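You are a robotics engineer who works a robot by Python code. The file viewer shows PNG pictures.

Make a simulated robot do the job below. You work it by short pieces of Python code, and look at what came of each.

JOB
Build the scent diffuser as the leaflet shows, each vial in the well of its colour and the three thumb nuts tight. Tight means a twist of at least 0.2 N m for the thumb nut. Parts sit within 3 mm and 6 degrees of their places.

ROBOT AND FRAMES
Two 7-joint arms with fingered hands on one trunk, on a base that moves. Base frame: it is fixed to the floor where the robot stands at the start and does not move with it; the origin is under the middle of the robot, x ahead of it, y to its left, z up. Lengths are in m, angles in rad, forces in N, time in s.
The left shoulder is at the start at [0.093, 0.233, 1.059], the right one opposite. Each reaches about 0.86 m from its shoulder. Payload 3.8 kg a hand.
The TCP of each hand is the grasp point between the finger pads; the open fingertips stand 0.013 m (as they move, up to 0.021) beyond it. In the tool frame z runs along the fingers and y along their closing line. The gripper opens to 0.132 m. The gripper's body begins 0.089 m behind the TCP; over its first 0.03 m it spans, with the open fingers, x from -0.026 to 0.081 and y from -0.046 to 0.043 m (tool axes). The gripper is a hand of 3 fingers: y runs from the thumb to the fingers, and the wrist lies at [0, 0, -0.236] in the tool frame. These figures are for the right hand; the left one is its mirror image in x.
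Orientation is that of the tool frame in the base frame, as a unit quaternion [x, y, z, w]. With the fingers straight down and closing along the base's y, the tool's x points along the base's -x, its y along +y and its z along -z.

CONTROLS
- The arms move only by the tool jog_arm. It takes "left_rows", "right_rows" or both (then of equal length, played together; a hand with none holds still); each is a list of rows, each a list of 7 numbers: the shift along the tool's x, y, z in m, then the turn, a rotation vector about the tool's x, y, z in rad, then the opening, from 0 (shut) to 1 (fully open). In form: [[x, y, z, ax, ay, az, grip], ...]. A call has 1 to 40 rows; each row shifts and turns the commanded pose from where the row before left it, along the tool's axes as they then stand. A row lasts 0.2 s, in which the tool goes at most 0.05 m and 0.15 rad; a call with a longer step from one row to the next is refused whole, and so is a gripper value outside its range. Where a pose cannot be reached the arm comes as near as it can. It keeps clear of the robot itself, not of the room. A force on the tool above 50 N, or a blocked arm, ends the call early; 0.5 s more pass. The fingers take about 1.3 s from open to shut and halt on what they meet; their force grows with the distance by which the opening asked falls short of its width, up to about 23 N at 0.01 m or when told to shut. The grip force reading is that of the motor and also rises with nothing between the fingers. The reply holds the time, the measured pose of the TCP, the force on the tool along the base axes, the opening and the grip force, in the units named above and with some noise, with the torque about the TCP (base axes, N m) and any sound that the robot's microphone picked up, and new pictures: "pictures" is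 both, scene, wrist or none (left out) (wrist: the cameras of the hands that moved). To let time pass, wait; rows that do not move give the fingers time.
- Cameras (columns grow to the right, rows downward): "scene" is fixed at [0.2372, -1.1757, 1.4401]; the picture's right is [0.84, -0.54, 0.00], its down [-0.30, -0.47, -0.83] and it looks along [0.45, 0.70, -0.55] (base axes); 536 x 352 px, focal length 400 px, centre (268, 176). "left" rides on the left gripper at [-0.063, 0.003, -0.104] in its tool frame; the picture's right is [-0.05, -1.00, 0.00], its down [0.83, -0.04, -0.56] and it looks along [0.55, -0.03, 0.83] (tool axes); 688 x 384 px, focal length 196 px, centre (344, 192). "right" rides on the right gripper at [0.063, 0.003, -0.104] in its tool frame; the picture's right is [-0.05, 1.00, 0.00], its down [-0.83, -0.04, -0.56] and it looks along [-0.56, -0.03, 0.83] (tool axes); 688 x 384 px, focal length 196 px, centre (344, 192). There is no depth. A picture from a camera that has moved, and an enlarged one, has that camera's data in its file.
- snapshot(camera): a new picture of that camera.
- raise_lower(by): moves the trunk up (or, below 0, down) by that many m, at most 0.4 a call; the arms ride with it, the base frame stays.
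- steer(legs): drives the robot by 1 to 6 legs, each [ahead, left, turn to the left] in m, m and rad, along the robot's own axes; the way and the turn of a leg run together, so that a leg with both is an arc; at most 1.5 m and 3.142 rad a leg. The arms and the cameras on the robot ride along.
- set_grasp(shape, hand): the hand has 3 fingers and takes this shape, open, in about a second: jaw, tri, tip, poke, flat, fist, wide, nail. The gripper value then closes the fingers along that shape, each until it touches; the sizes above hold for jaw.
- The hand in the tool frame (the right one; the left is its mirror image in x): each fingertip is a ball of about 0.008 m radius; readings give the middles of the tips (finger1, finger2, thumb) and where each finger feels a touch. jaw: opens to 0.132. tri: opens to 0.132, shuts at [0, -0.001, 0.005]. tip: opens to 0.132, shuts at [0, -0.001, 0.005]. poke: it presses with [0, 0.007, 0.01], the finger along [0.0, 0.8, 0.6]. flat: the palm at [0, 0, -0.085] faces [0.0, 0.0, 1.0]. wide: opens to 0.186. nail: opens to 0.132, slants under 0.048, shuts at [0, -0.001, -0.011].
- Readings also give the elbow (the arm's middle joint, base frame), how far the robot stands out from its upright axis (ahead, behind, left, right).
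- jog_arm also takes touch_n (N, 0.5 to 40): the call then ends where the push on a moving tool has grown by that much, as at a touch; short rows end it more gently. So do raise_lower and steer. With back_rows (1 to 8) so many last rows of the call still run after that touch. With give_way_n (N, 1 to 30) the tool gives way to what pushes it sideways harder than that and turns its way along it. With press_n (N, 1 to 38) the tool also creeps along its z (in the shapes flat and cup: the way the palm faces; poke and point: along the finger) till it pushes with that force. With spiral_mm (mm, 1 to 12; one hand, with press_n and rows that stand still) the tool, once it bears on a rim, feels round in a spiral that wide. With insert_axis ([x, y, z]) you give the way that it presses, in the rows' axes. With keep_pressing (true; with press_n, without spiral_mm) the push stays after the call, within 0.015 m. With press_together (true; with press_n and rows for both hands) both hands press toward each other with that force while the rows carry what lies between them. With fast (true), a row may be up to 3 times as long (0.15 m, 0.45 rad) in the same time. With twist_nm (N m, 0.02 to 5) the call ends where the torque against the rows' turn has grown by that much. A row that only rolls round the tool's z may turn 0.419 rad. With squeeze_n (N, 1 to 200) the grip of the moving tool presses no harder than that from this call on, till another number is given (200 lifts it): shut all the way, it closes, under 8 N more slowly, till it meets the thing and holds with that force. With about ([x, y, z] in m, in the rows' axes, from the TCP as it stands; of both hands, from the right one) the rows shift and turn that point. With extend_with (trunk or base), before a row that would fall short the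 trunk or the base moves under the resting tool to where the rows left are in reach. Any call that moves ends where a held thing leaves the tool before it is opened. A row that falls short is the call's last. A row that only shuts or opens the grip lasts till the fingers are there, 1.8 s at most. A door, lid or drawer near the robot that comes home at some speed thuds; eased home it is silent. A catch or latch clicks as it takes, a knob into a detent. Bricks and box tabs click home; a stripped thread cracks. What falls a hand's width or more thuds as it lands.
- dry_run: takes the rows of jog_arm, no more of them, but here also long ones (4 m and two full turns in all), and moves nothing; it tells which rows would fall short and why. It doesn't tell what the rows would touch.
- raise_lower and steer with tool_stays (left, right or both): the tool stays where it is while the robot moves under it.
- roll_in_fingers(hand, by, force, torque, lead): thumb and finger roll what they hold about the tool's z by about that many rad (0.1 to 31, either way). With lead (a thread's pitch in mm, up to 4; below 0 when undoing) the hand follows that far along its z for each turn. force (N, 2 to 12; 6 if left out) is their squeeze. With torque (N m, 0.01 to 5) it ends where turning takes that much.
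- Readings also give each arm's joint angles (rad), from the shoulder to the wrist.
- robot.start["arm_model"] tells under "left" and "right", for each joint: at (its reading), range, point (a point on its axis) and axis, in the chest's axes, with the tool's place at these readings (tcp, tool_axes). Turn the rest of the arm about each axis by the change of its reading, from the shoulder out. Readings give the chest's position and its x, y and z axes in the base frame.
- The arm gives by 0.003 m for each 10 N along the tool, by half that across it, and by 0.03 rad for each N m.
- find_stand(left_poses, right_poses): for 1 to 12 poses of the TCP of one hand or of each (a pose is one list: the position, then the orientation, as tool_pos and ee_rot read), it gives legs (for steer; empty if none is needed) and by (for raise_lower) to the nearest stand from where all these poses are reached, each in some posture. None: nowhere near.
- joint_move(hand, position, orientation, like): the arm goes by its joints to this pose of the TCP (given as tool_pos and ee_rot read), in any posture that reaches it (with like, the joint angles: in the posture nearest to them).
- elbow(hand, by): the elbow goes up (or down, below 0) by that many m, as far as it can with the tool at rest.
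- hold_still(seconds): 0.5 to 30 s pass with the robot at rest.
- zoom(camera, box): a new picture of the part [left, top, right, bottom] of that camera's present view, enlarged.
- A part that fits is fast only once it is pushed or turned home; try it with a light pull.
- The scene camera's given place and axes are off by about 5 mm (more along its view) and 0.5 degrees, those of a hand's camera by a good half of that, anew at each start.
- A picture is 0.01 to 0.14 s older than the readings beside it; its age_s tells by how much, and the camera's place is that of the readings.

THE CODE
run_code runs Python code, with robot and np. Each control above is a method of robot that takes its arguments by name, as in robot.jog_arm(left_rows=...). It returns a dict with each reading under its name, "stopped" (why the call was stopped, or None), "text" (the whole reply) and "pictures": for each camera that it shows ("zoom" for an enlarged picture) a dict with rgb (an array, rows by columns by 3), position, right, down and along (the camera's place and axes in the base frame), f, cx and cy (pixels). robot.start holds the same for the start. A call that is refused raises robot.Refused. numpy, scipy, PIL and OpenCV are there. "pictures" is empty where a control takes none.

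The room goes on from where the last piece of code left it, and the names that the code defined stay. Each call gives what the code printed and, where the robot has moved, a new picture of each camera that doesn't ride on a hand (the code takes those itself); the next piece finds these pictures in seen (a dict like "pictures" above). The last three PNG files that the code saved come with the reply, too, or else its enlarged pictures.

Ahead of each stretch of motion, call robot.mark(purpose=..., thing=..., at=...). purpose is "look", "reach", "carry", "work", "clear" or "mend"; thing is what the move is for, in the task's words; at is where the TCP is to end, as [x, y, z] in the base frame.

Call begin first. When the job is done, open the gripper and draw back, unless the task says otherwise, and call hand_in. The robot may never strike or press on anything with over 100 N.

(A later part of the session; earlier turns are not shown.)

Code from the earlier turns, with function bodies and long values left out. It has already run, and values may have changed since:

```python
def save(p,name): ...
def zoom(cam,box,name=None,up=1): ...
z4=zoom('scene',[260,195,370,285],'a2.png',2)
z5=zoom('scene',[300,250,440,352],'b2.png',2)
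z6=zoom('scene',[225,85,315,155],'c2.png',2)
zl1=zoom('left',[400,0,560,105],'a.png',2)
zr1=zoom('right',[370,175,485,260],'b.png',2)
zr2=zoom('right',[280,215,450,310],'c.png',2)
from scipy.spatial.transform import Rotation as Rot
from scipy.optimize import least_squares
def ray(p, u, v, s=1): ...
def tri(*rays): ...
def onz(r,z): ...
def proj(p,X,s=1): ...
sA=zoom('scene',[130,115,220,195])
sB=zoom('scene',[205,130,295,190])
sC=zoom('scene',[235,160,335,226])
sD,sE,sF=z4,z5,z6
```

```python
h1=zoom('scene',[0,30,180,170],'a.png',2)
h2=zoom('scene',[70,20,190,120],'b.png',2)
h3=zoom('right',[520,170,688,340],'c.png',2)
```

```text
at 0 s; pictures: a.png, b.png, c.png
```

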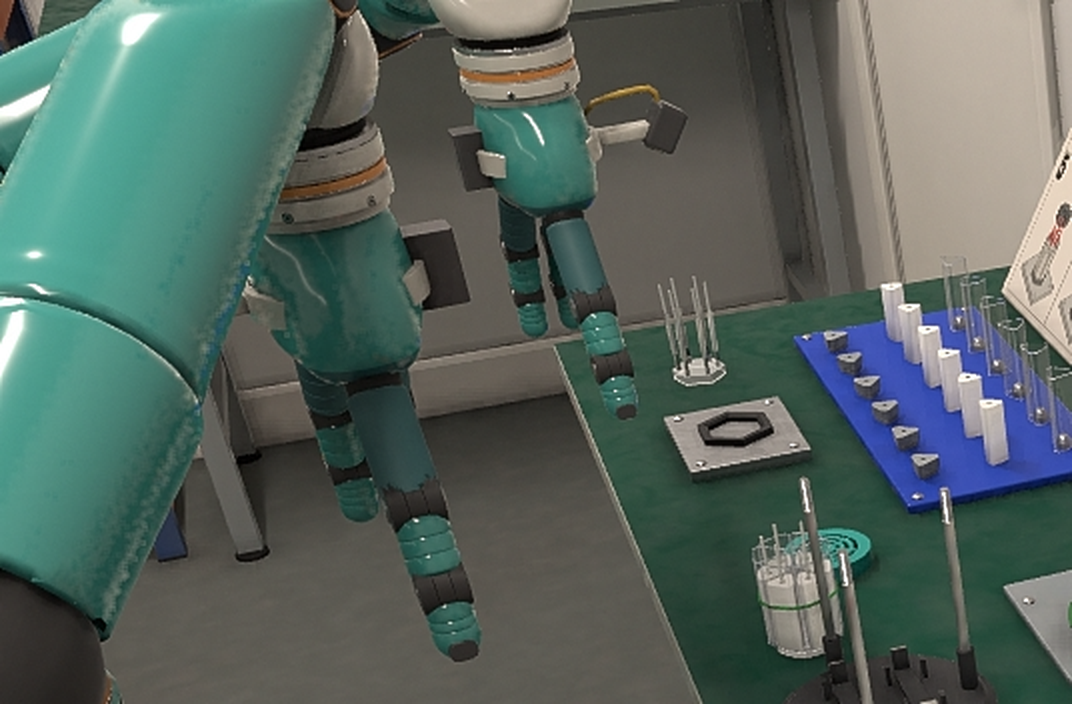

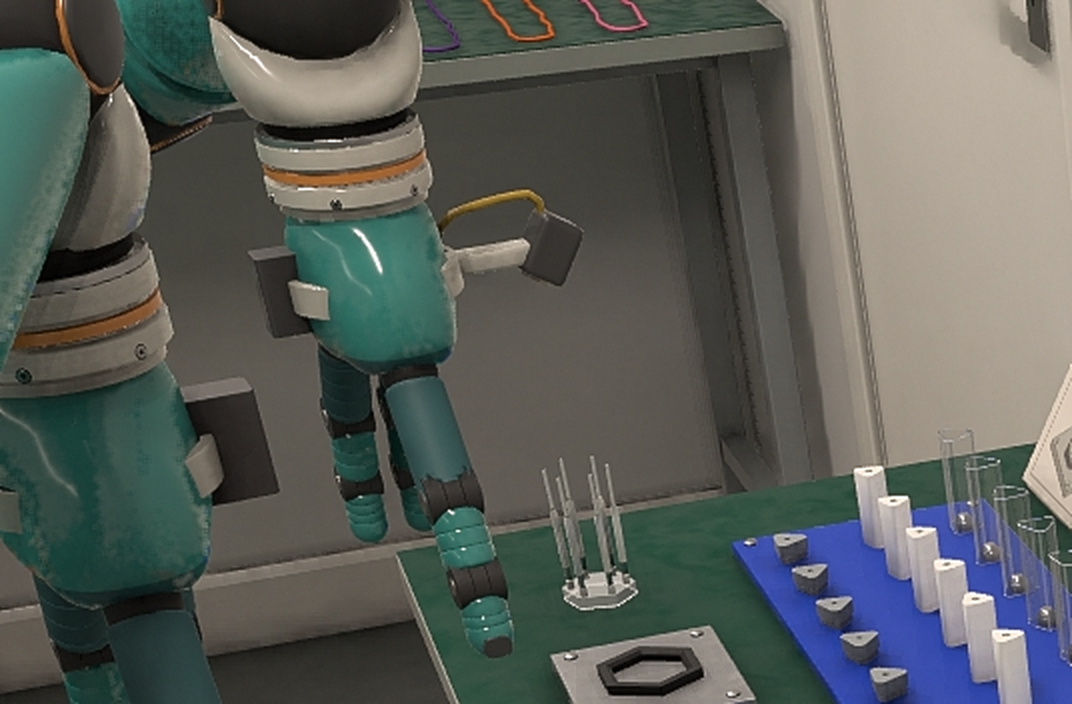

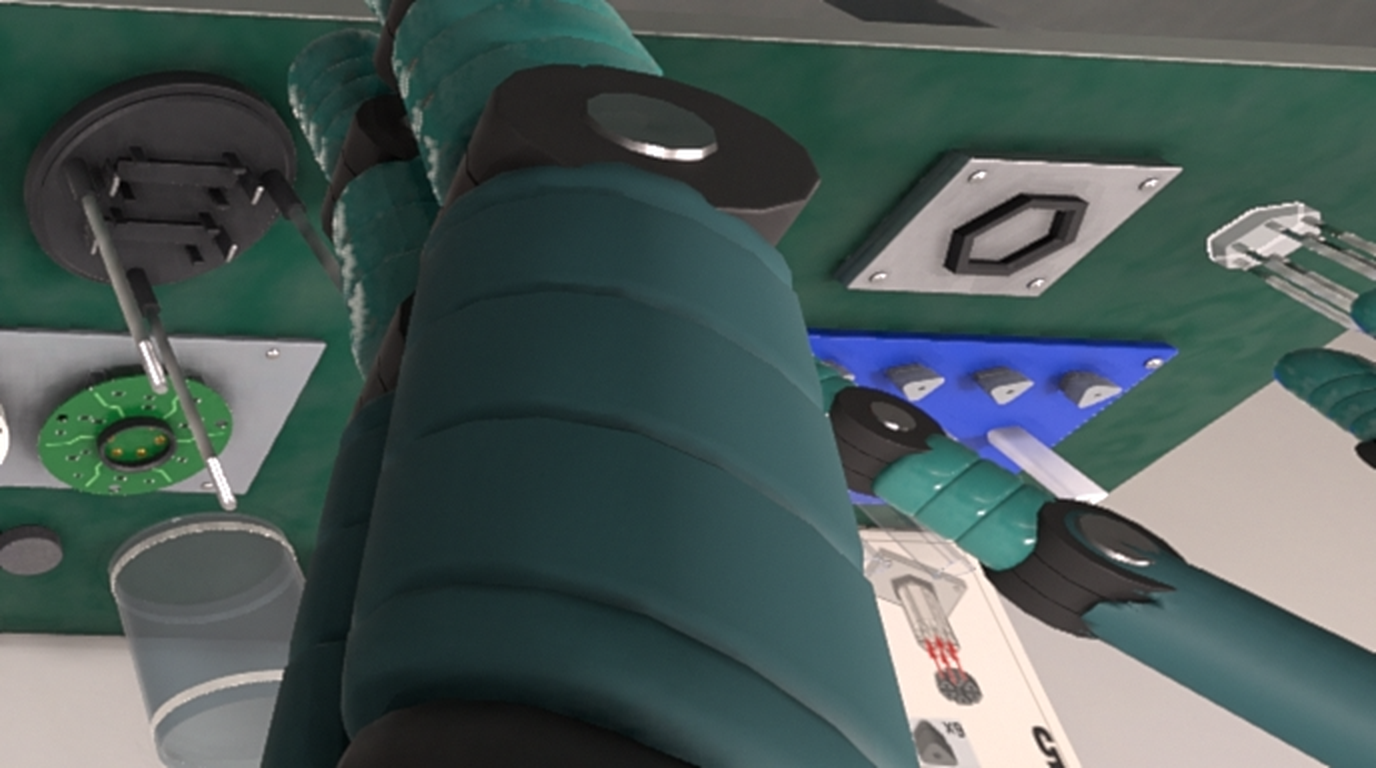

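```python
ps=[robot.snapshot(camera='right') for i in range(6)]
print(ps[0].keys()); print(ps[0]['text'])
for p in ps: print(p['pictures']['right']['position'],p['pictures']['right']['along'],p['pictures']['right']['right'])
for z in (sA,sB,sC,sD,sE,sF,h1,h2): z['cam']='scene'
for z in (zr1,zr2,h3): z['cam']='right'
zl1['cam']='left'
OBS=[]
def ob(name,p,u,v,s=2,sig=1.0): OBS.append((name,p,(u+0.5)/s-0.5,(v+0.5)/s-0.5,sig))
for a in [('rodA',sA,403,90),('rodA',zl1,955,262),('rodB',sA,471,216),('rodB',zr2,1125,332),('rodC',sA,649,107),('rodC',zr2,1247,542),
 ('colA',sA,452,368),('colA',zl1,445,335),('colA',zr1,880,378),('colB',sA,518,505),('colB',zl1,1015,475),('colB',zr1,463,350),('colC',sA,685,388),('colC',zr1,592,573),
 ('screw1',sA,796,302),('screw1',zr1,835,663),('screw2',sB,432,127),('screw2',zr2,1206,504),
 ('pA',sB,186,181),('pA',zr2,1233,394),('pB',sB,314,340),('pB',zr2,947,384),('pC',sB,482,203),('pC',zr2,1042,510),
 ('rA',sB,371,378),('rA',zr2,828,406),('rB',sB,523,564),('rB',zr2,535,396),('rC',sB,696,402),('rC',zr2,660,524),
 ('mA',sC,217,300),('mA',zr2,408,369),('mB',sC,384,506),('mB',zr2,113,358),('mC',sC,541,328),('mC',zr2,267,488),
 ('shaft',sC,362,320),('shaft',zr2,255,448),('pad',sB,855,207),('pad',zr2,889,630),('neck',sA,718,642),('neck',zr2,538,87),
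 ('w_y',sB,447,375),('w_y',zr2,798,440),('w_b',sB,349,446),('w_b',zr2,751,371),('w_o',sB,412,524),('w_o',zr2,625,366),('w_g',sB,578,530),('w_g',zr2,554,431),('w_r',sB,673,455),('w_r',zr2,606,497),('w_p',sB,605,379),('w_p',zr2,724,500),
 ('s3',sA,222,63),('s3',h3,978,176),('s4',sA,386,31),('s4',h3,878,277),
 ]: ob(*a)
CAL={c:np.zeros(6) for c in('scene','left','right')}
def camRt(p,cal=None):
    R=np.array([p['right'],p['down'],p['along']],float).T
    u,_,vt=np.linalg.svd(R);R=u@vt
    c=CAL[p['cam']] if cal is None else cal
    return R@Rot.from_rotvec(c[3:]).as_matrix(), np.array(p['position'])+R@c[:3]
def ray(p,u,v,s=1):
    u=(u+0.5)/s-0.5; v=(v+0.5)/s-0.5
    R,t=camRt(p); d=R@np.array([(u-p['cx'])/p['f'],(v-p['cy'])/p['f'],1])
    return t,d/np.linalg.norm(d)
def proj(p,X,s=1,cal=None):
    R,t=camRt(p,cal); d=(np.asarray(X)-t)@R
    u=p['cx']+p['f']*d[...,0]/d[...,2]; v=p['cy']+p['f']*d[...,1]/d[...,2]
    return np.stack([(u+0.5)*s-0.5,(v+0.5)*s-0.5],-1)
PT={}
def BA(extra=None,verbose=True):
    names=sorted({o[0] for o in OBS}); cams=['scene','left','right']
    x0=np.concatenate([CAL[c] for c in cams]+[PT[n] if n in PT else tri(*[ray(o[1],o[2],o[3]) for o in OBS if o[0]==n])[0] for n in names])
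    def un(x):
        return {c:x[6*i:6*i+6] for i,c in enumerate(cams)},{n:x[18+3*i:21+3*i] for i,n in enumerate(names)}
    def f(x):
        C,P=un(x); r=[]
        for n,p,u,v,sg in OBS: r+=list((proj(p,P[n],1,C[p['cam']])-[u,v])/sg)
        r+=list(C['scene']/np.array([.005,.005,.01,.009,.009,.009]))
        for c in('left','right'): r+=list(C[c]/np.array([.003,.003,.005,.005,.005,.005]))
        if extra: r+=list(extra(P))
        return np.array(r)
    s=least_squares(f,x0,loss='soft_l1',x_scale=0.001)
    C,P=un(s.x); CAL.update(C); PT.update(P)
    r=f(s.x)[:2*len(OBS)].reshape(-1,2)
    if verbose:
        print({c:CAL[c] for c in cams}); print('rms',np.sqrt((r**2).mean()),[(OBS[i][0],OBS[i][1]['cam'],r[i].round(1)) for i in np.argsort(-np.abs(r).max(1))[:5]])
def extra(P):
    r=[]
    for g in (['rodA','rodB','rodC'],['colA','colB','colC'],['pA','pB','pC'],['rA','rB','rC','w_y','w_b','w_o','w_g','w_r','w_p'],['mA','mB','mC'],['screw1','screw2'],['s3','s4']):
        z=np.array([P[n][2] for n in g]); r+=list((z-z.mean())/0.0002)
    for k in 'ABC': r+=list((P['rod'+k]-P['col'+k])[:2]/0.0002)
    return r
BA(extra)
for n in PT: print(n,PT[n])
for g in('rod','p','r','m'): print(g,[np.linalg.norm(PT[g+a]-PT[g+b]).round(4) for a,b in('AB','BC','CA')],np.degrees(np.arctan2(*(PT[g+'A']-PT[g+'B'])[:2])))
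```

```text
dict_keys(['stopped', 'text', 'taken', 'pictures'])
taken
[ 0.2362 -0.3187  1.1463] [ 0.556  -0.0309 -0.8306] [ 0.0536  0.9986 -0.0013]
[ 0.2362 -0.3187  1.1463] [ 0.556  -0.0309 -0.8306] [ 0.0536  0.9986 -0.0013]
[ 0.2362 -0.3187  1.1463] [ 0.556  -0.0309 -0.8306] [ 0.0536  0.9986 -0.0013]
[ 0.2362 -0.3187  1.1463] [ 0.556  -0.0309 -0.8306] [ 0.0536  0.9986 -0.0013]
[ 0.2362 -0.3187  1.1463] [ 0.556  -0.0309 -0.8306] [ 0.0536  0.9986 -0.0013]
[ 0.2362 -0.3187  1.1463] [ 0.556  -0.0309 -0.8306] [ 0.0536  0.9986 -0.0013]
{'scene': array([-0.0028, -0.0016, -0.0025,  0.0036, -0.0094,  0.003 ]), 'left': array([-0.0008,  0.0002, -0.0031, -0.0024, -0.0001,  0.    ]), 'right': array([-0.0016, -0.0005,  0.0069,  0.0007, -0.0018, -0.0014])}
rms 0.2390029996892529 [('colB', 'right', array([1.2, 0.5])), ('rodC', 'right', array([ 0.7, -0.1])), ('rodB', 'right', array([-0.6,  0.1])), ('colC', 'right', array([-0.6,  0.3])), ('w_r', 'right', array([ 0.2, -0.5]))]
colA [ 0.5235 -0.1162  0.8257]
colB [ 0.5107 -0.2133  0.8256]
colC [ 0.5862 -0.1733  0.8256]
mA [ 0.6834 -0.3823  0.8051]
mB [ 0.6732 -0.4794  0.8051]
mC [ 0.7473 -0.4385  0.8051]
neck [ 0.5303 -0.332   0.8342]
pA [ 0.713  -0.1048  0.8029]
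pB [ 0.7027 -0.202   0.8029]
pC [ 0.7771 -0.1608  0.8029]
pad [ 0.8717 -0.2067  0.794 ]
rA [ 0.6979 -0.2438  0.8139]
rB [ 0.6878 -0.3404  0.8138]
rC [ 0.7623 -0.2995  0.8139]
rodA [ 0.5234 -0.1162  0.932 ]
rodB [ 0.5107 -0.2133  0.932 ]
rodC [ 0.5862 -0.1733  0.932 ]
s3 [0.5449 0.2352 0.7948]
s4 [0.6143 0.2281 0.7948]
screw1 [ 0.6668 -0.0794  0.7901]
screw2 [ 0.7975 -0.0937  0.7901]
shaft [ 0.6965 -0.4328  0.8239]
w_b [ 0.6778 -0.2698  0.8139]
w_g [ 0.7066 -0.3348  0.8139]
w_o [ 0.6736 -0.3104  0.8139]
w_p [ 0.7485 -0.2771  0.8139]
w_r [ 0.7443 -0.3181  0.8139]
w_y [ 0.7153 -0.253   0.8139]
rod [np.float64(0.0978), np.float64(0.0854), np.float64(0.0848)] 7.487464123810524
p [np.float64(0.0977), np.float64(0.0851), np.float64(0.0851)] 6.04106928954617
r [np.float64(0.097), np.float64(0.0849), np.float64(0.0851)] 5.959096630756297
m [np.float64(0.0977), np.float64(0.0847), np.float64(0.0851)] 6.005049557573258
at 0 s; pictures: none, as the robot has not moved
```

```python
def T(*a): 
    x,e=tri(*[ray(p,u,v,2) for p,u,v in a]); return x,e
cen=(PT['rodA']+PT['rodB'])/2; U=np.array([np.cos(np.radians(6.5)),-np.sin(np.radians(6.5)),0]);V=np.array([-U[1],U[0],0]); cen=cen+0.0178*U; cen[2]=0
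def uv(x): return np.array([(x-cen)@U,(x-cen)@V,x[2]])
print(cen)
for n,a in dict(h1m=[(zr1,520,328),(zl1,891,465)],h1p=[(zr1,805,345),(zl1,497,380),(sA,460,411)],h2m=[(zr1,478,448),(zl1,1053,165),(sA,622,481)],h2p=[(zr1,751,463),(zl1,630,52),(sA,568,385)],
  post1=[(zr1,573,287),(zl1,774,527)],post2=[(zr1,767,298),(zl1,526,470)],post3=[(zr1,549,359),(zl1,857,370)],post4=[(zr1,531,400),(zl1,1017,58)],post5=[(zr1,713,416),(zl1,650,177)],
  bedc=[(zr1,528,281),(zl1,795,495)]).items():
    x,e=T(*a);print(n,x,uv(x),e)
r4=zoom('right',[205,215,320,300],'a.png',2);r4['cam']='right'
r5=zoom('right',[100,215,215,300],'b.png',2);r5['cam']='right'
l2=zoom('left',[265,0,425,90],'c.png',2);l2['cam']='left'
```

```text
[ 0.5348 -0.1668  0.    ]
h1m [ 0.5112 -0.1985  0.8175] [-0.0198 -0.0342  0.8175] [0.0001 0.0001]
h1p [ 0.5196 -0.1306  0.8168] [-0.0191  0.0342  0.8168] [0.0006 0.0008 0.0003]
h2m [ 0.5493 -0.2038  0.817 ] [ 0.0187 -0.0352  0.817 ] [0.0002 0.0003 0.0002]
h2p [ 0.5577 -0.1354  0.8172] [0.0193 0.0337 0.8172] [0.0003 0.0002 0.0003]
post1 [ 0.5021 -0.1862  0.8138] [-0.0303 -0.023   0.8138] [0.0005 0.0005]
post2 [ 0.5076 -0.1408  0.8142] [-0.0299  0.0227  0.8142] [0.0002 0.0002]
post3 [ 0.5237 -0.189   0.8142] [-0.0085 -0.0234  0.8142] [0.0003 0.0003]
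post4 [ 0.5548 -0.1914  0.8064] [ 0.0227 -0.0222  0.8064] [0.0091 0.0091]
post5 [ 0.5451 -0.146   0.8134] [0.0079 0.0218 0.8134] [0.0001 0.0001]
bedc [ 0.5069 -0.1935  0.8048] [-0.0247 -0.0297  0.8048] [0.0006 0.0006]
at 0 s; pictures: a.png, b.png, c.png
```

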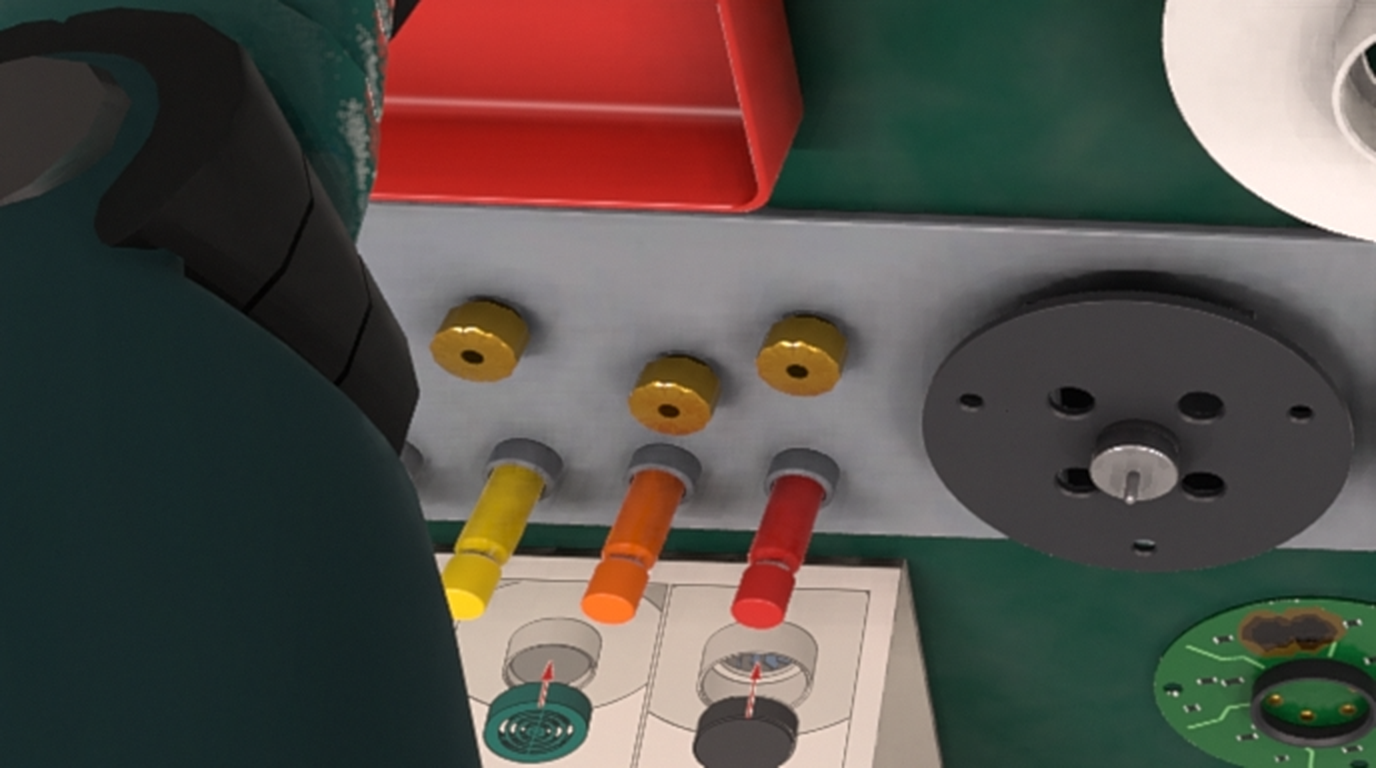

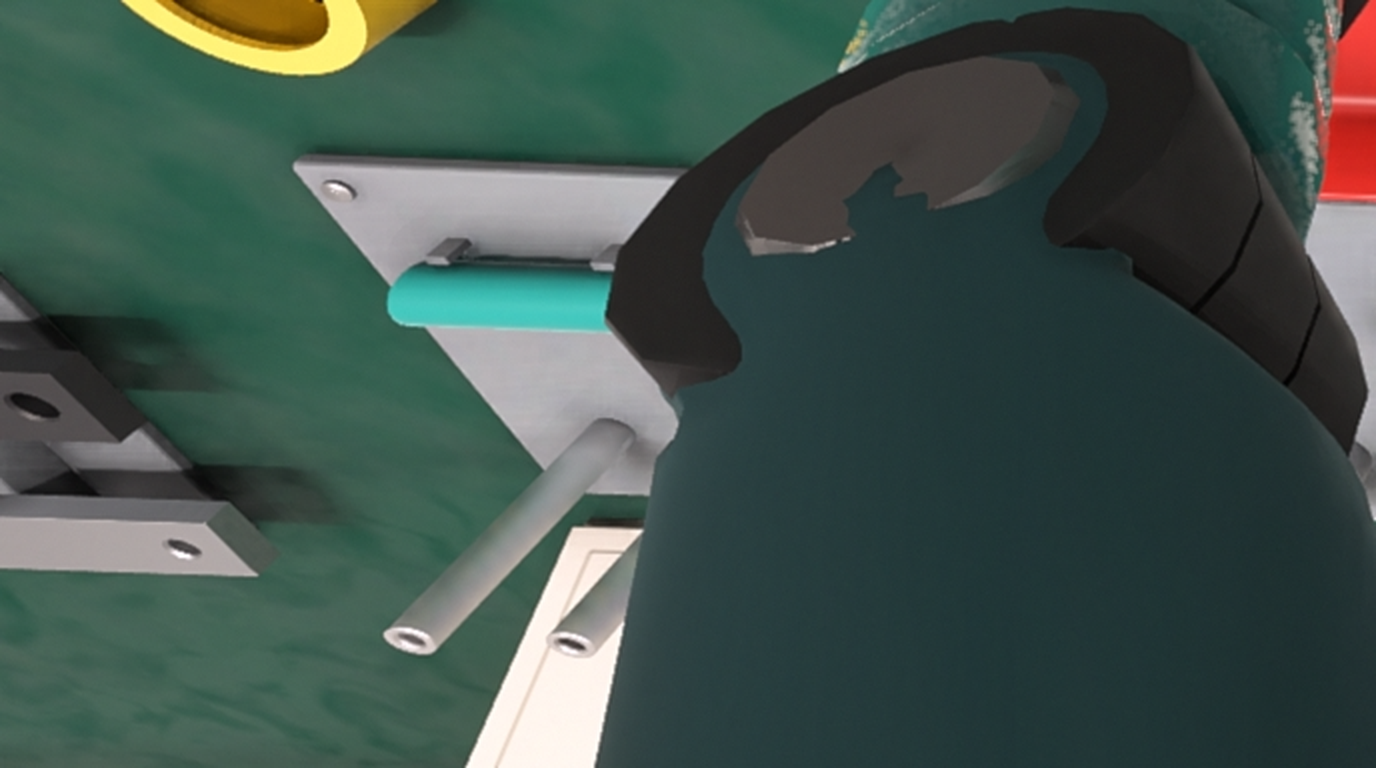

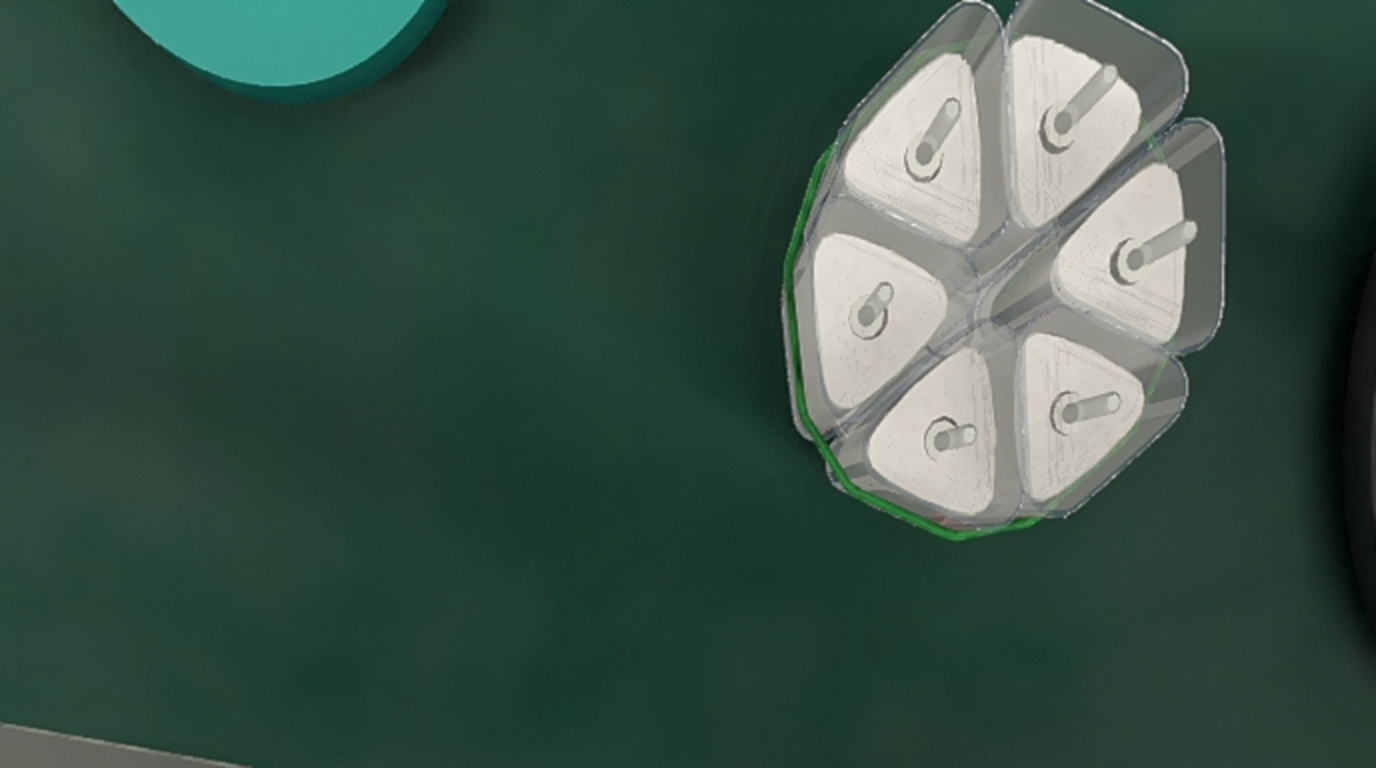

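```python
import time
def onplane(r,p0,n):
    o,d=r; return o+d*((p0-o)@n)/(d@n)
S=robot.start
Rl=Rot.from_quat(S['left_ee_rot']).as_matrix(); pl=np.array(S['left_tool_pos'])
for n,(u,v),y in [('cam',(545,207),-.008),('cam',(583,230),-.008),('cam',(565,287),-.008),('cam',(525,266),-.008),('brk',(466,272),-.003),('brk',(525,262),-.003),('brktop',(525,242),-.003),('box',(258,262),-.02),('box',(272,337),-.02),('tip',(490,640),-.075)]:
    x=onplane(ray(h2,u,v,2),pl+Rl[:,1]*y,Rl[:,1]); print(n,(x-pl)@Rl)
for a in [('n1',sD,235,196),('n1',r4,797,371),('n2',sD,354,253),('n2',r4,669,411),('n3',sD,377,378),('n3',r4,472,357),('v_r',sD,438,69),('v_r',r4,758,612),('v_o',sD,510,146),('v_o',r4,608,608),('v_y',sD,587,229),('v_y',r4,462,604),
 ('sp3',sE,764,361),('sp3',r5,410,640),('sp2',sE,651,243),('sp2',r5,572,643)]: ob(*a)
def extra2(P):
    r=extra(P)
    for g in (['n1','n2','n3'],['v_r','v_o','v_y'],['sp2','sp3']):
        z=np.array([P[n][2] for n in g]); r+=list((z-z.mean())/0.0002)
    for g in('rod','p','r','m'):
        r+=[(np.linalg.norm(P[g+a]-P[g+b])-L)/0.0003 for a,b,L in(('A','B',.09773),('B','C',.08519),('C','A',.08519))]
    return r
BA(extra2)
for n in PT: print(n,PT[n])
zt=0.785
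print('edge',onz(ray(sA,25,0,2),zt),onz(ray(sA,315,700,2),zt))
print('bat ends',onz(ray(sE,343,408,2),0.805),onz(ray(sE,531,654,2),0.805))
print('shell bottom',[onz(ray(sF,u,v,2),zt) for u,v in((305,490),(668,490),(487,571),(487,407))])
print('leaflet',onz(ray(sD,536,104,2),zt),onz(ray(sE,980,572,2),zt))
t1=zoom('right',[165,160,285,245],'a.png',2);t1['cam']='right'
```

```text
cam [-0.0673 -0.008  -0.1382]
cam [-0.0804 -0.008  -0.127 ]
cam [-0.0691 -0.008  -0.1059]
cam [-0.0551 -0.008  -0.1168]
brk [-0.0331 -0.003  -0.1168]
brk [-0.0565 -0.003  -0.1169]
brktop [-0.0581 -0.003  -0.1246]
box [ 0.0446 -0.02   -0.1379]
box [ 0.0463 -0.02   -0.1095]
tip [ 0.0022 -0.075   0.0058]
{'scene': array([-0.0035, -0.0013, -0.0038,  0.0038, -0.0085,  0.0033]), 'left': array([-0.0009,  0.0001, -0.0031, -0.0021, -0.0001, -0.0008]), 'right': array([-0.0016, -0.0003,  0.0066,  0.001 , -0.0015, -0.0012])}
rms 0.26178622368625143 [('colB', 'right', array([1.5, 0.6])), ('colC', 'right', array([-0.9,  0.3])), ('sp2', 'right', array([-0.1,  0.8])), ('rodC', 'scene', array([-0. ,  0.6])), ('v_y', 'scene', array([ 0.1, -0.6]))]
colA [ 0.5237 -0.116   0.8256]
colB [ 0.511  -0.213   0.8255]
colC [ 0.5865 -0.1733  0.8256]
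mA [ 0.6838 -0.3824  0.8049]
mB [ 0.6734 -0.4796  0.8049]
mC [ 0.7479 -0.4385  0.8049]
neck [ 0.5305 -0.332   0.8341]
pA [ 0.7137 -0.1045  0.8027]
pB [ 0.7033 -0.2017  0.8026]
pC [ 0.7779 -0.1605  0.8026]
pad [ 0.8726 -0.2066  0.7937]
rA [ 0.6985 -0.2435  0.8136]
rB [ 0.6882 -0.3406  0.8137]
rC [ 0.7628 -0.2995  0.8137]
rodA [ 0.5237 -0.116   0.932 ]
rodB [ 0.5111 -0.213   0.932 ]
rodC [ 0.5865 -0.1733  0.9321]
s3 [0.5459 0.2372 0.794 ]
s4 [0.6155 0.23   0.794 ]
screw1 [ 0.6675 -0.0789  0.7898]
screw2 [ 0.7984 -0.0932  0.7898]
shaft [ 0.6968 -0.4329  0.8237]
w_b [ 0.6782 -0.2697  0.8137]
w_g [ 0.7071 -0.3348  0.8137]
w_o [ 0.674  -0.3104  0.8137]
w_p [ 0.7491 -0.277   0.8137]
w_r [ 0.7448 -0.3181  0.8137]
w_y [ 0.7159 -0.2529  0.8137]
n1 [ 0.6593 -0.5288  0.8033]
n2 [ 0.6755 -0.5719  0.8033]
n3 [ 0.6485 -0.6222  0.8033]
sp2 [ 0.691  -0.8567  0.8596]
sp3 [ 0.6863 -0.9008  0.8596]
v_o [ 0.72   -0.5904  0.8385]
v_r [ 0.7246 -0.5465  0.8385]
v_y [ 0.7158 -0.6334  0.8385]
edge [0.4956 0.3696 0.785 ] [ 0.4326 -0.2242  0.785 ]
bat ends [ 0.6177 -0.8231  0.805 ] [ 0.6077 -0.9071  0.805 ]
shell bottom [array([ 0.8466, -0.0494,  0.785 ]), array([ 0.955 , -0.1197,  0.785 ]), array([ 0.8691, -0.1361,  0.785 ]), array([ 0.9362, -0.028 ,  0.785 ])]
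leaflet [ 0.7846 -0.5248  0.785 ] [ 0.7396 -0.9458  0.785 ]
at 0 s; pictures: a.png
```

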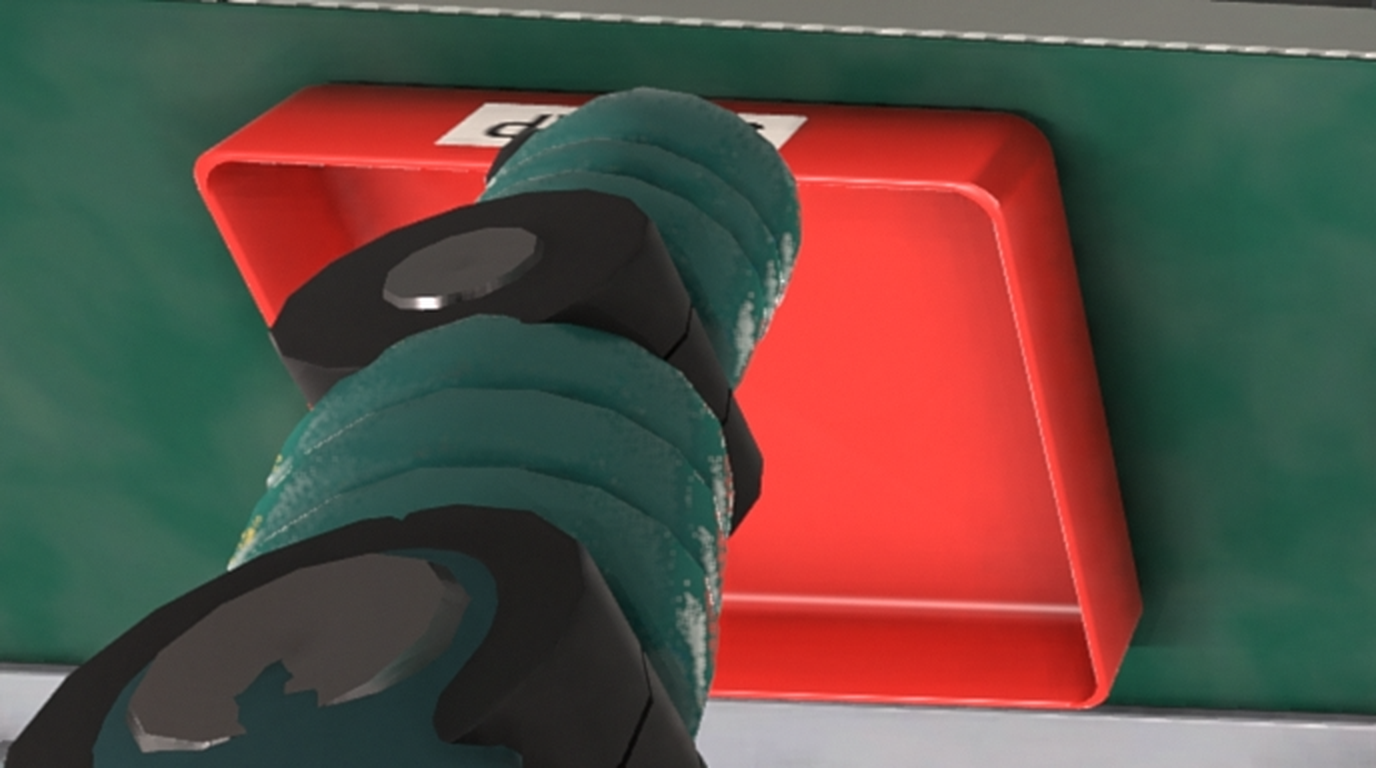

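```python
TH=np.radians(-6.0)
U=np.array([np.cos(TH),np.sin(TH),0]);V=np.array([-U[1],U[0],0]);Z=np.array([0,0,1.])
def W(a,b,z): return a*U+b*V+z*Z
def AB(p): return np.array([p@U,p@V,p[2]])
def Rdown(yaw_deg,lean=0):
    # yaw 0: tool y along table-left V, tool x toward robot ; lean about tool x (deg)
    R0=np.array([-U,V,-Z]).T
    return Rot.from_euler('z',yaw_deg,degrees=True).as_matrix()@R0@Rot.from_euler('x',lean,degrees=True).as_matrix()
def pose(p,R): return list(map(float,p))+list(map(float,Rot.from_matrix(R).as_quat()))
rp=[pose(W(.70,-.806,.81),Rdown(-90)),pose(W(.568,-.11,.82),Rdown(-90)),pose(W(.777,-.824,.855),Rdown(0)),pose(W(.777,-.824,.93),Rdown(0)),pose(W(.549,-.11,1.03),Rdown(0)),pose(W(.743,-.078,.81),Rdown(0)),pose(W(.562,-.275,.83),Rdown(0)),pose(W(.777,-.468,.83),Rdown(0))]
lp=[pose(W(.906,.012,.88),Rdown(180)),pose(W(.889,-.114,.795),Rdown(180)),pose(W(.549,-.11,1.06),Rdown(180)),pose(W(.52,.01,.84),Rdown(180)),pose(W(.906,.012,1.0),Rdown(180))]
r=robot.find_stand(left_poses=lp,right_poses=rp);print(r['text'])
AM=S['arm_model']
def fk(h,q):
    m=AM[h]; R=np.eye(3);t=np.zeros(3); pts=[]
    for i in range(7):
        ax=np.array(m['axis'][i]);ax/=np.linalg.norm(ax); p=np.array(m['point'][i])
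        pts.append(R@p+t)
        Ri=Rot.from_rotvec(ax*(q[i]-m['at'][i])).as_matrix()
        t=R@(p-Ri@p)+t; R=R@Ri
    return R@np.array(m['tcp'])+t, R@np.array(m['tool_axes']).T, pts
Rc=np.array(S['chest axes']).T; pc=np.array(S['chest position'])
for h in('left','right'):
    p,R,pts=fk(h,S[h+'_joint angles']); print(Rc@p+pc,(Rc@R).round(3)); print(np.array([Rc@x+pc for x in pts]))
k1=zoom('scene',[0,170,200,352],'a.png',2);k1['cam']='scene'
k2=zoom('left',[220,130,460,370],'b.png',2);k2['cam']='left'
```

```text
legs: None
by: None
[ 0.4392 -0.0061  0.99  ] [[-1.    -0.002  0.001]
 [-0.002  1.    -0.   ]
 [-0.001  0.    -1.   ]]
[[ 0.064   0.174   1.0392]
 [ 0.0932  0.2332  1.0593]
 [ 0.1843  0.2556  1.083 ]
 [ 0.4015  0.2797  1.1467]
 [ 0.4327  0.1903  1.1778]
 [ 0.4391 -0.0061  1.2263]
 [ 0.4392 -0.0061  1.1714]]
[ 0.2983 -0.3227  1.0407] [[-1.     0.     0.   ]
 [ 0.001  1.     0.001]
 [-0.     0.001 -1.   ]]
[[ 0.064  -0.1738  1.0392]
 [ 0.0786 -0.2412  1.037 ]
 [ 0.0924 -0.3335  1.0622]
 [ 0.1446 -0.5405  1.1412]
 [ 0.2041 -0.483   1.197 ]
 [ 0.2982 -0.3228  1.2771]
 [ 0.2983 -0.3228  1.2221]]
at 0 s; pictures: scene, a.png, b.png
```

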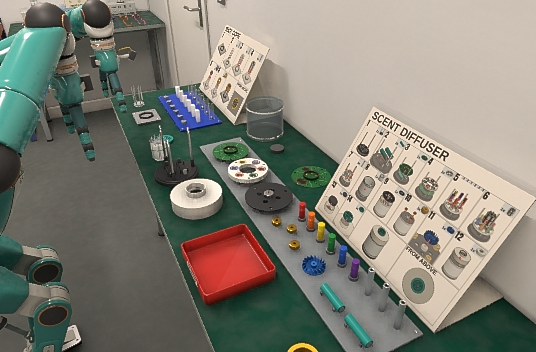

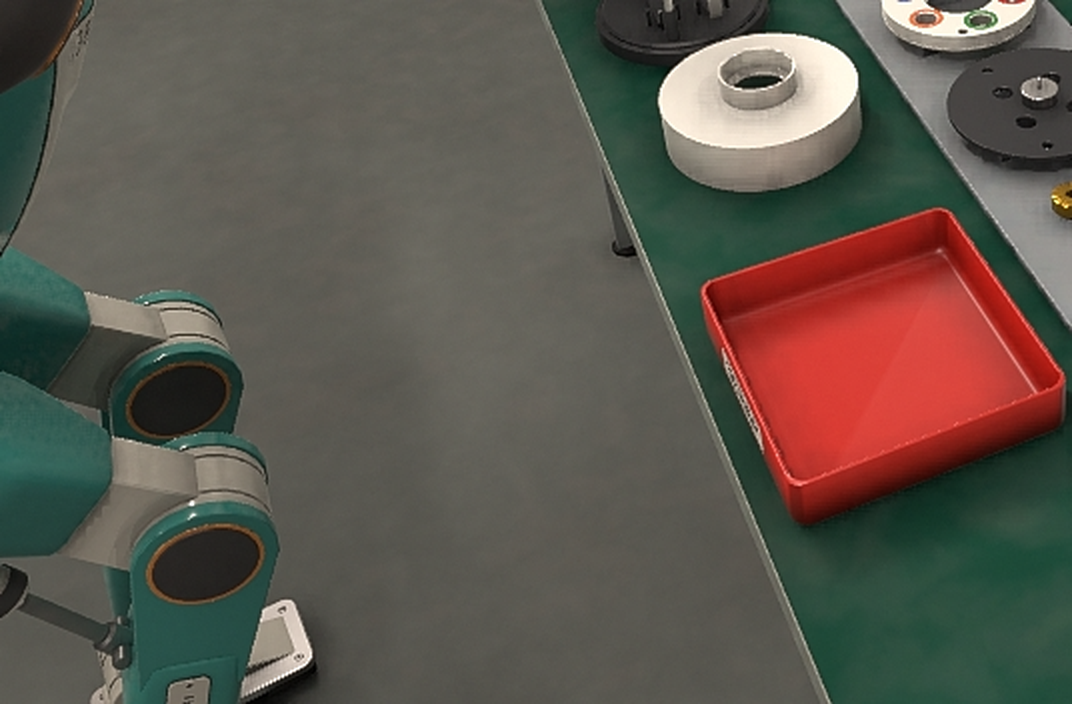

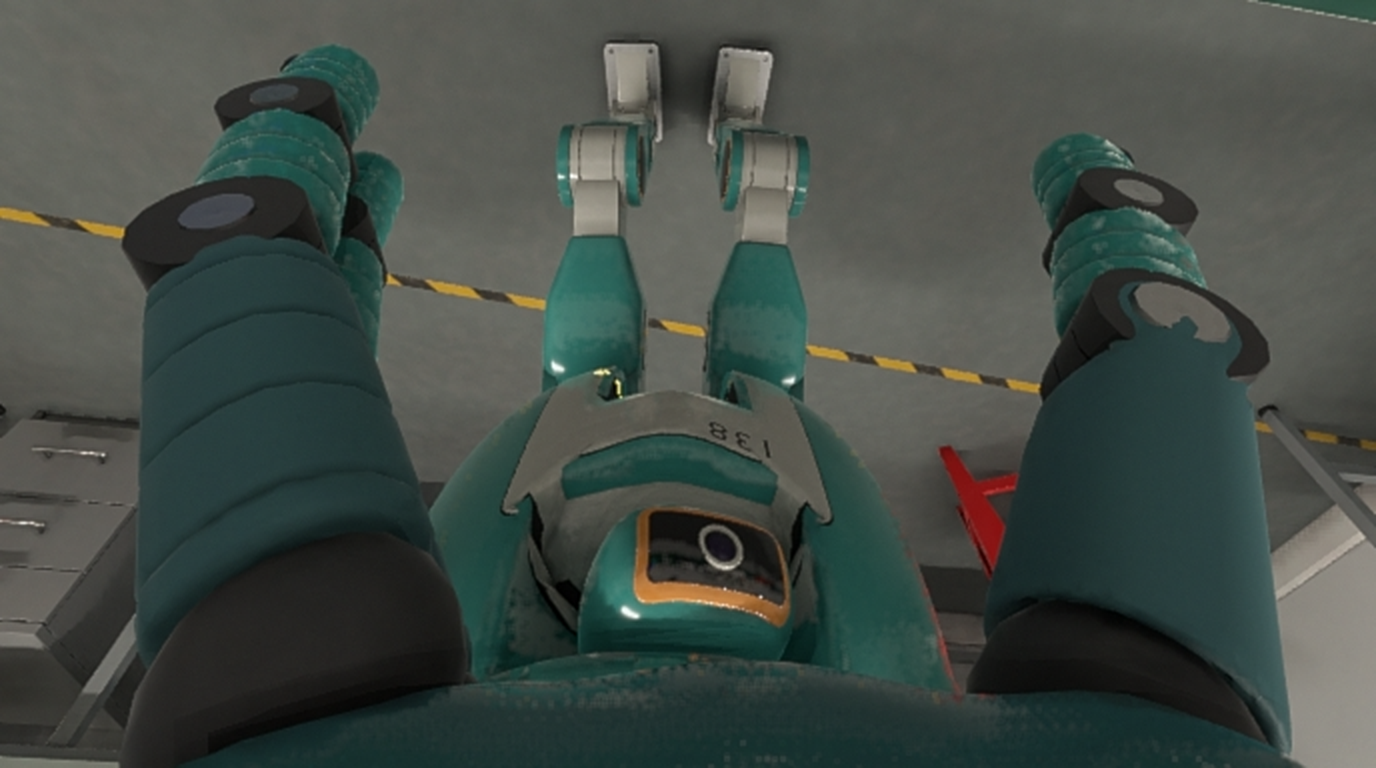

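```python
def ik(h,p,R,pc_,Rc_,q0,w=0.002):
    lo,hi=np.array(AM[h]['range']).T
    pt=Rc_.T@(p-pc_); Rt=Rc_.T@R
    def f(q):
        a,B,_=fk(h,q)
        return np.concatenate([a-pt,0.3*Rot.from_matrix(B@Rt.T).as_rotvec(),w*(q-q0)*0.1])
    s=least_squares(f,np.clip(q0,lo+1e-3,hi-1e-3),bounds=(lo,hi),max_nfev=60)
    e=np.linalg.norm(f(s.x)[:6]); return s.x,e,np.minimum(s.x-lo,hi-s.x)
def standchest(a,b,head_deg,pc0=pc,Rc0=Rc):
    Rz=Rot.from_euler('z',TH+np.radians(head_deg)).as_matrix()
    return W(a,b,0)+Rz@pc0,Rz@Rc0
for nm,ps_ in(('right',rp),('left',lp)):
    r=robot.find_stand(**{nm+'_poses':ps_});print(nm,r['text'].replace('\n',' '))
for st in[(0.24,-0.27,0),(0.28,-0.27,0)]:
    c,Rr=standchest(*st);print(st)
    for h,ps_ in(('right',rp),('left',lp)):
        for P in ps_:
            q,e,m=ik(h,np.array(P[:3]),Rot.from_quat(P[3:]).as_matrix(),c,Rr,np.array([1.5,1.2,0,1.5,-1.2,1.7,0.]))
            print(h,AB(np.array(P[:3])),round(e,4),q.round(2),m.min().round(2))
```

```text
right legs: [[0.3, -0.225, 0.0]] by: 0.1
left legs: [[0.225, -0.3, 0.0], [0.0, 0.0, -1.047]] by: -0.1
(0.24, -0.27, 0)
right [ 0.7   -0.806  0.81 ] 0.0 [ 0.63  1.6  -0.06  1.55 -1.58  1.61 -2.98] 0.02
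right [ 0.568 -0.11   0.82 ] 0.0 [ 1.98  0.17 -1.17  1.68 -1.7   1.74 -1.24] 0.27
right [ 0.777 -0.824  0.855] 0.0 [ 1.23  1.42 -0.34  1.16 -1.79  1.83  1.55] 0.18
right [ 0.777 -0.824  0.93 ] 0.0 [ 1.47  1.47 -0.49  1.09 -1.75  1.94  1.53] 0.06
right [ 0.549 -0.11   1.03 ] 0.0206 [ 2.97  0.37 -1.72  1.46 -0.6   1.37  3.  ] 0.0
right [ 0.743 -0.078  0.81 ] 0.0 [ 1.92 -0.09 -0.73  0.83 -2.23  1.84  2.71] 0.17
right [ 0.562 -0.275  0.83 ] 0.0917 [ 1.43  0.55 -0.73  2.11 -1.85  2.01  3.  ] 0.0
right [ 0.777 -0.468  0.83 ] 0.0 [ 1.45  0.9  -0.55  1.72 -1.87  2.01  2.51] 0.0
left [0.906 0.012 0.88 ] 0.0 [ 1.85  0.92 -0.88  0.95 -1.81  1.82  1.97] 0.18
left [ 0.889 -0.114  0.795] 0.0 [ 1.71  0.69 -0.8   1.08 -1.97  1.77  2.23] 0.23
left [ 0.549 -0.11   1.06 ] 0.0 [ 0.44  2.57  0.74  2.1  -0.5   1.44  2.58] 0.0
left [0.52 0.01 0.84] 0.0142 [-1.04  1.95  1.57  2.51 -1.4   1.36  2.72] 0.0
left [0.906 0.012 1.   ] 0.0 [ 2.24  0.93 -1.31  0.72 -1.49  1.86  1.88] 0.15
(0.28, -0.27, 0)
right [ 0.7   -0.806  0.81 ] 0.0 [ 0.36  1.45  0.33  1.69 -1.7   1.76 -2.97] 0.04
right [ 0.568 -0.11   0.82 ] 0.0 [ 2.2   0.2  -1.37  1.77 -1.52  1.49 -1.1 ] 0.52
right [ 0.777 -0.824  0.855] 0.0 [ 1.    1.55 -0.25  1.35 -1.64  1.76  1.63] 0.25
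right [ 0.777 -0.824  0.93 ] 0.0 [ 1.21  1.58 -0.28  1.28 -1.65  1.94  1.61] 0.07
right [ 0.549 -0.11   1.03 ] 0.0436 [ 2.97  0.37 -1.69  1.49 -0.57  1.36  3.  ] 0.0
right [ 0.743 -0.078  0.81 ] 0.0 [ 1.8  -0.11 -0.69  1.06 -2.31  1.95  2.83] 0.05
right [ 0.562 -0.275  0.83 ] 0.0324 [ 2.97  0.49 -2.24  2.24 -0.75  0.55  3.  ] 0.0
right [ 0.777 -0.468  0.83 ] 0.0 [ 1.4   0.96 -0.54  1.9  -1.8   2.01  2.63] 0.0
left [0.906 0.012 0.88 ] 0.0 [ 1.72  1.01 -0.74  1.24 -1.8   1.9   2.12] 0.11
left [ 0.889 -0.114  0.795] 0.0 [ 1.58  0.71 -0.65  1.33 -2.04  1.9   2.34] 0.11
left [ 0.549 -0.11   1.06 ] 0.0 [ 0.61  2.57  0.67  2.2  -0.41  1.43  2.6 ] 0.0
left [0.52 0.01 0.84] 0.0579 [ 0.4   2.57 -0.09  2.51 -0.89  0.78  2.29] 0.0
left [0.906 0.012 1.   ] 0.0 [ 2.19  1.1  -1.24  1.07 -1.44  1.87  2.07] 0.13
at 0 s; pictures: scene
```

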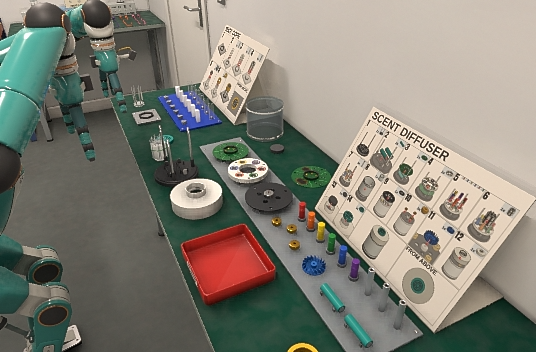

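```python
ST={}
def upd(r):
    for k,v in r.items():
        if k not in('text','pictures'): ST[k]=v
    return r
upd(S)
robot.mark(purpose='reach',thing='battery',at=list(map(float,W(.70,-.722,.90))))
r=upd(robot.raise_lower(by=0.10));print(r['text'])
```

```text
clock: 1.8
left_tool_pos: [0.4413, -0.0066, 1.0879]
left_ee_rot: [0.0, 1.0, 0.001, -0.003]
left_force: [0.1, 0.3, -0.3]
left_wrist_torque: [0.01, 0.0, 0.0]
left_finger_gap: 0.1322
left_finger_force: 0.0
left_shape: jaw
left_fingertips: [[-0.0123, 0.0737, 0.0049], [0.0123, 0.0742, 0.0044], [-0.0003, -0.075, 0.0036]]
left_joint angles: [1.962, 0.632, -1.07, 1.567, -1.36, 1.827, -0.157]
left_elbow: [0.3678, 0.2742, 1.2447]
right_tool_pos: [0.2995, -0.3223, 1.1388]
right_ee_rot: [0.001, 1.0, 0.0, -0.002]
right_force: [1.4, -0.4, 0.6]
right_wrist_torque: [0.0, 0.0, -0.02]
right_finger_gap: 0.1321
right_finger_force: 0.1
right_shape: jaw
right_fingertips: [[0.012, 0.0734, 0.0042], [-0.0118, 0.0738, 0.005], [-0.0004, -0.0744, 0.0037]]
right_joint angles: [0.522, 2.201, 0.201, 2.124, -0.805, 1.602, 2.276]
right_elbow: [0.0595, -0.4992, 1.3465]
trunk travel left (down, up): [-0.45, 0.032]
robot x, y, heading: [-0.0022, 0.0006, -0.003]
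stands out: [0.528, 0.28, 0.336, 0.579]
chest position: [0.008, -0.0002, 1.156]
chest axes: [[0.9657, 0.0001, -0.2597], [-0.0001, 1.0, 0.0003], [0.2597, -0.0003, 0.9657]]
at 2 s; pictures: scene
```

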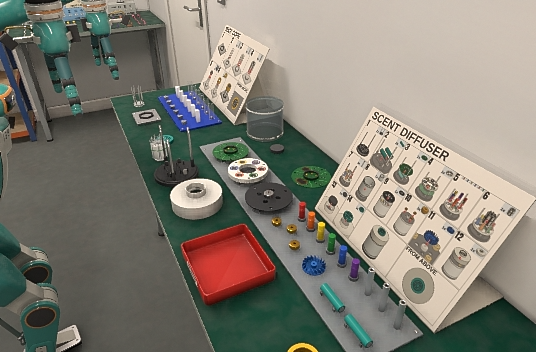

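```python
Rc=np.array(ST['chest axes']).T; pc=np.array(ST['chest position'])-np.array([-0.0022,0.0006,0])
AX={h:np.array(AM[h]['axis'])/np.linalg.norm(AM[h]['axis'],axis=1)[:,None] for h in AM}
def rod_(ax,a):
    K=np.array([[0,-ax[2],ax[1]],[ax[2],0,-ax[0]],[-ax[1],ax[0],0]]);return np.eye(3)+np.sin(a)*K+(1-np.cos(a))*K@K
def fkJ(h,q):
    m=AM[h]; R=np.eye(3);t=np.zeros(3); P=[];A=[]
    for i in range(7):
        p=np.array(m['point'][i]); P.append(R@p+t);A.append(R@AX[h][i])
        Ri=rod_(AX[h][i],q[i]-m['at'][i]); t=R@(p-Ri@p)+t; R=R@Ri
    x=R@np.array(m['tcp'])+t; P=np.array(P);A=np.array(A)
    return x,R@np.array(m['tool_axes']).T,np.vstack([np.cross(A,x-P).T,A.T]),P
def ik2(h,p,R,pc_,Rc_,q0,n=40):
    # ignores joint 7 limits; pushes the others off their limits
    lo,hi=np.array(AM[h]['range']).T; lo=lo.copy();hi=hi.copy();lo[6]=-9;hi[6]=9
    pt=Rc_.T@(p-pc_); Rt=Rc_.T@R; q=np.array(q0,float)
    for k in range(n):
        x,B,J,P=fkJ(h,q); e=np.concatenate([pt-x,Rot.from_matrix(Rt@B.T).as_rotvec()])
        g=np.exp(-(q-lo)*5)-np.exp(-(hi-q)*5)
        Ji=J.T@np.linalg.inv(J@J.T+1e-4*np.eye(6))
        dq=Ji@e+(np.eye(7)-np.linalg.pinv(J)@J)@g*(0.5 if k<n-5 else 0)
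        dq*=min(1,0.4/np.abs(dq).max()); q=np.clip(q+dq,lo,hi)
    q[6]=(q[6]+np.pi)%(2*np.pi)-np.pi
    return q,np.linalg.norm(e*[1,1,1,.3,.3,.3]),np.minimum(q-lo,hi-q)[:6].min(),(Rc_@P[3]+pc_)
JOB=[('right',(.70,-.806,.81),90,0),('right',(.568,-.11,.82),270,0),('right',(.777,-.824,.85),120,0),('right',(.777,-.824,.95),120,0),('right',(.6,-.11,1.02),120,0),('right',(.53,-.06,1.02),120,0),('right',(.743,-.078,.80),130,0),('right',(.562,-.275,.83),120,0),('right',(.562,-.275,1.0),120,0),('right',(.777,-.468,.83),120,0),('right',(.549,-.11,.83),120,0),
('left',(.906,.012,.88),60,0),('left',(.906,.012,1.0),60,0),('left',(.889,-.114,.795),60,0),('left',(.549,-.11,1.05),60,0),('left',(.52,.01,.84),60,0),('left',(.52,.01,1.0),60,0),('left',(.549,-.11,.88),60,0)]
q00=np.array([1.2,1.0,-0.6,1.5,-1.5,1.6,0.])
for st in[(0.28,-0.27,0),(0.31,-0.27,0),(0.31,-0.22,0),(0.31,-0.32,0),(0.30,-0.30,8),(0.30,-0.22,-8)]:
    c,Rr=standchest(*st,pc,Rc); out=[]
    for h,p,yw,ln in JOB:
        q,e,m,el=ik2(h,W(*p),Rdown(yw,ln),c,Rr,q00); out.append(round(m,2) if e<0.002 else -round(e,3))
    print(st,np.array(out))
```

```text
(0.28, -0.27, 0) [ 0.73   0.49   0.6    0.47   0.6    0.5    0.26   0.33   0.29   0.63   0.48   0.54   0.46   0.62   0.02  -0.051 -0.047 -0.025]
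(0.31, -0.27, 0) [ 0.8    0.46   0.62   0.48   0.61   0.48   0.33   0.26   0.22   0.63   0.45   0.56   0.48   0.63  -0.029 -0.093 -0.107 -0.069]
(0.31, -0.22, 0) [ 0.79   0.6    0.61   0.47   0.62   0.62   0.52   0.13   0.09   0.62   0.59   0.57   0.5    0.63   0.    -0.11  -0.104 -0.033]
(0.31, -0.32, 0) [ 0.74   0.32   0.63   0.49   0.51   0.33  -0.029  0.4    0.36   0.64   0.31   0.56   0.47   0.63  -0.041 -0.056 -0.086 -0.085]
(0.3, -0.3, 8) [ 0.74   0.52   0.72   0.57   0.6    0.52   0.4    0.27   0.23   0.61   0.5    0.53   0.44   0.62   0.04  -0.023 -0.026 -0.016]
(0.3, -0.22, -8) [ 0.67   0.49   0.56   0.46   0.62   0.52   0.3    0.26   0.22   0.63   0.49   0.57   0.49   0.64  -0.031 -0.139 -0.152 -0.071]
at 2 s; pictures: none, as the robot has not moved
```

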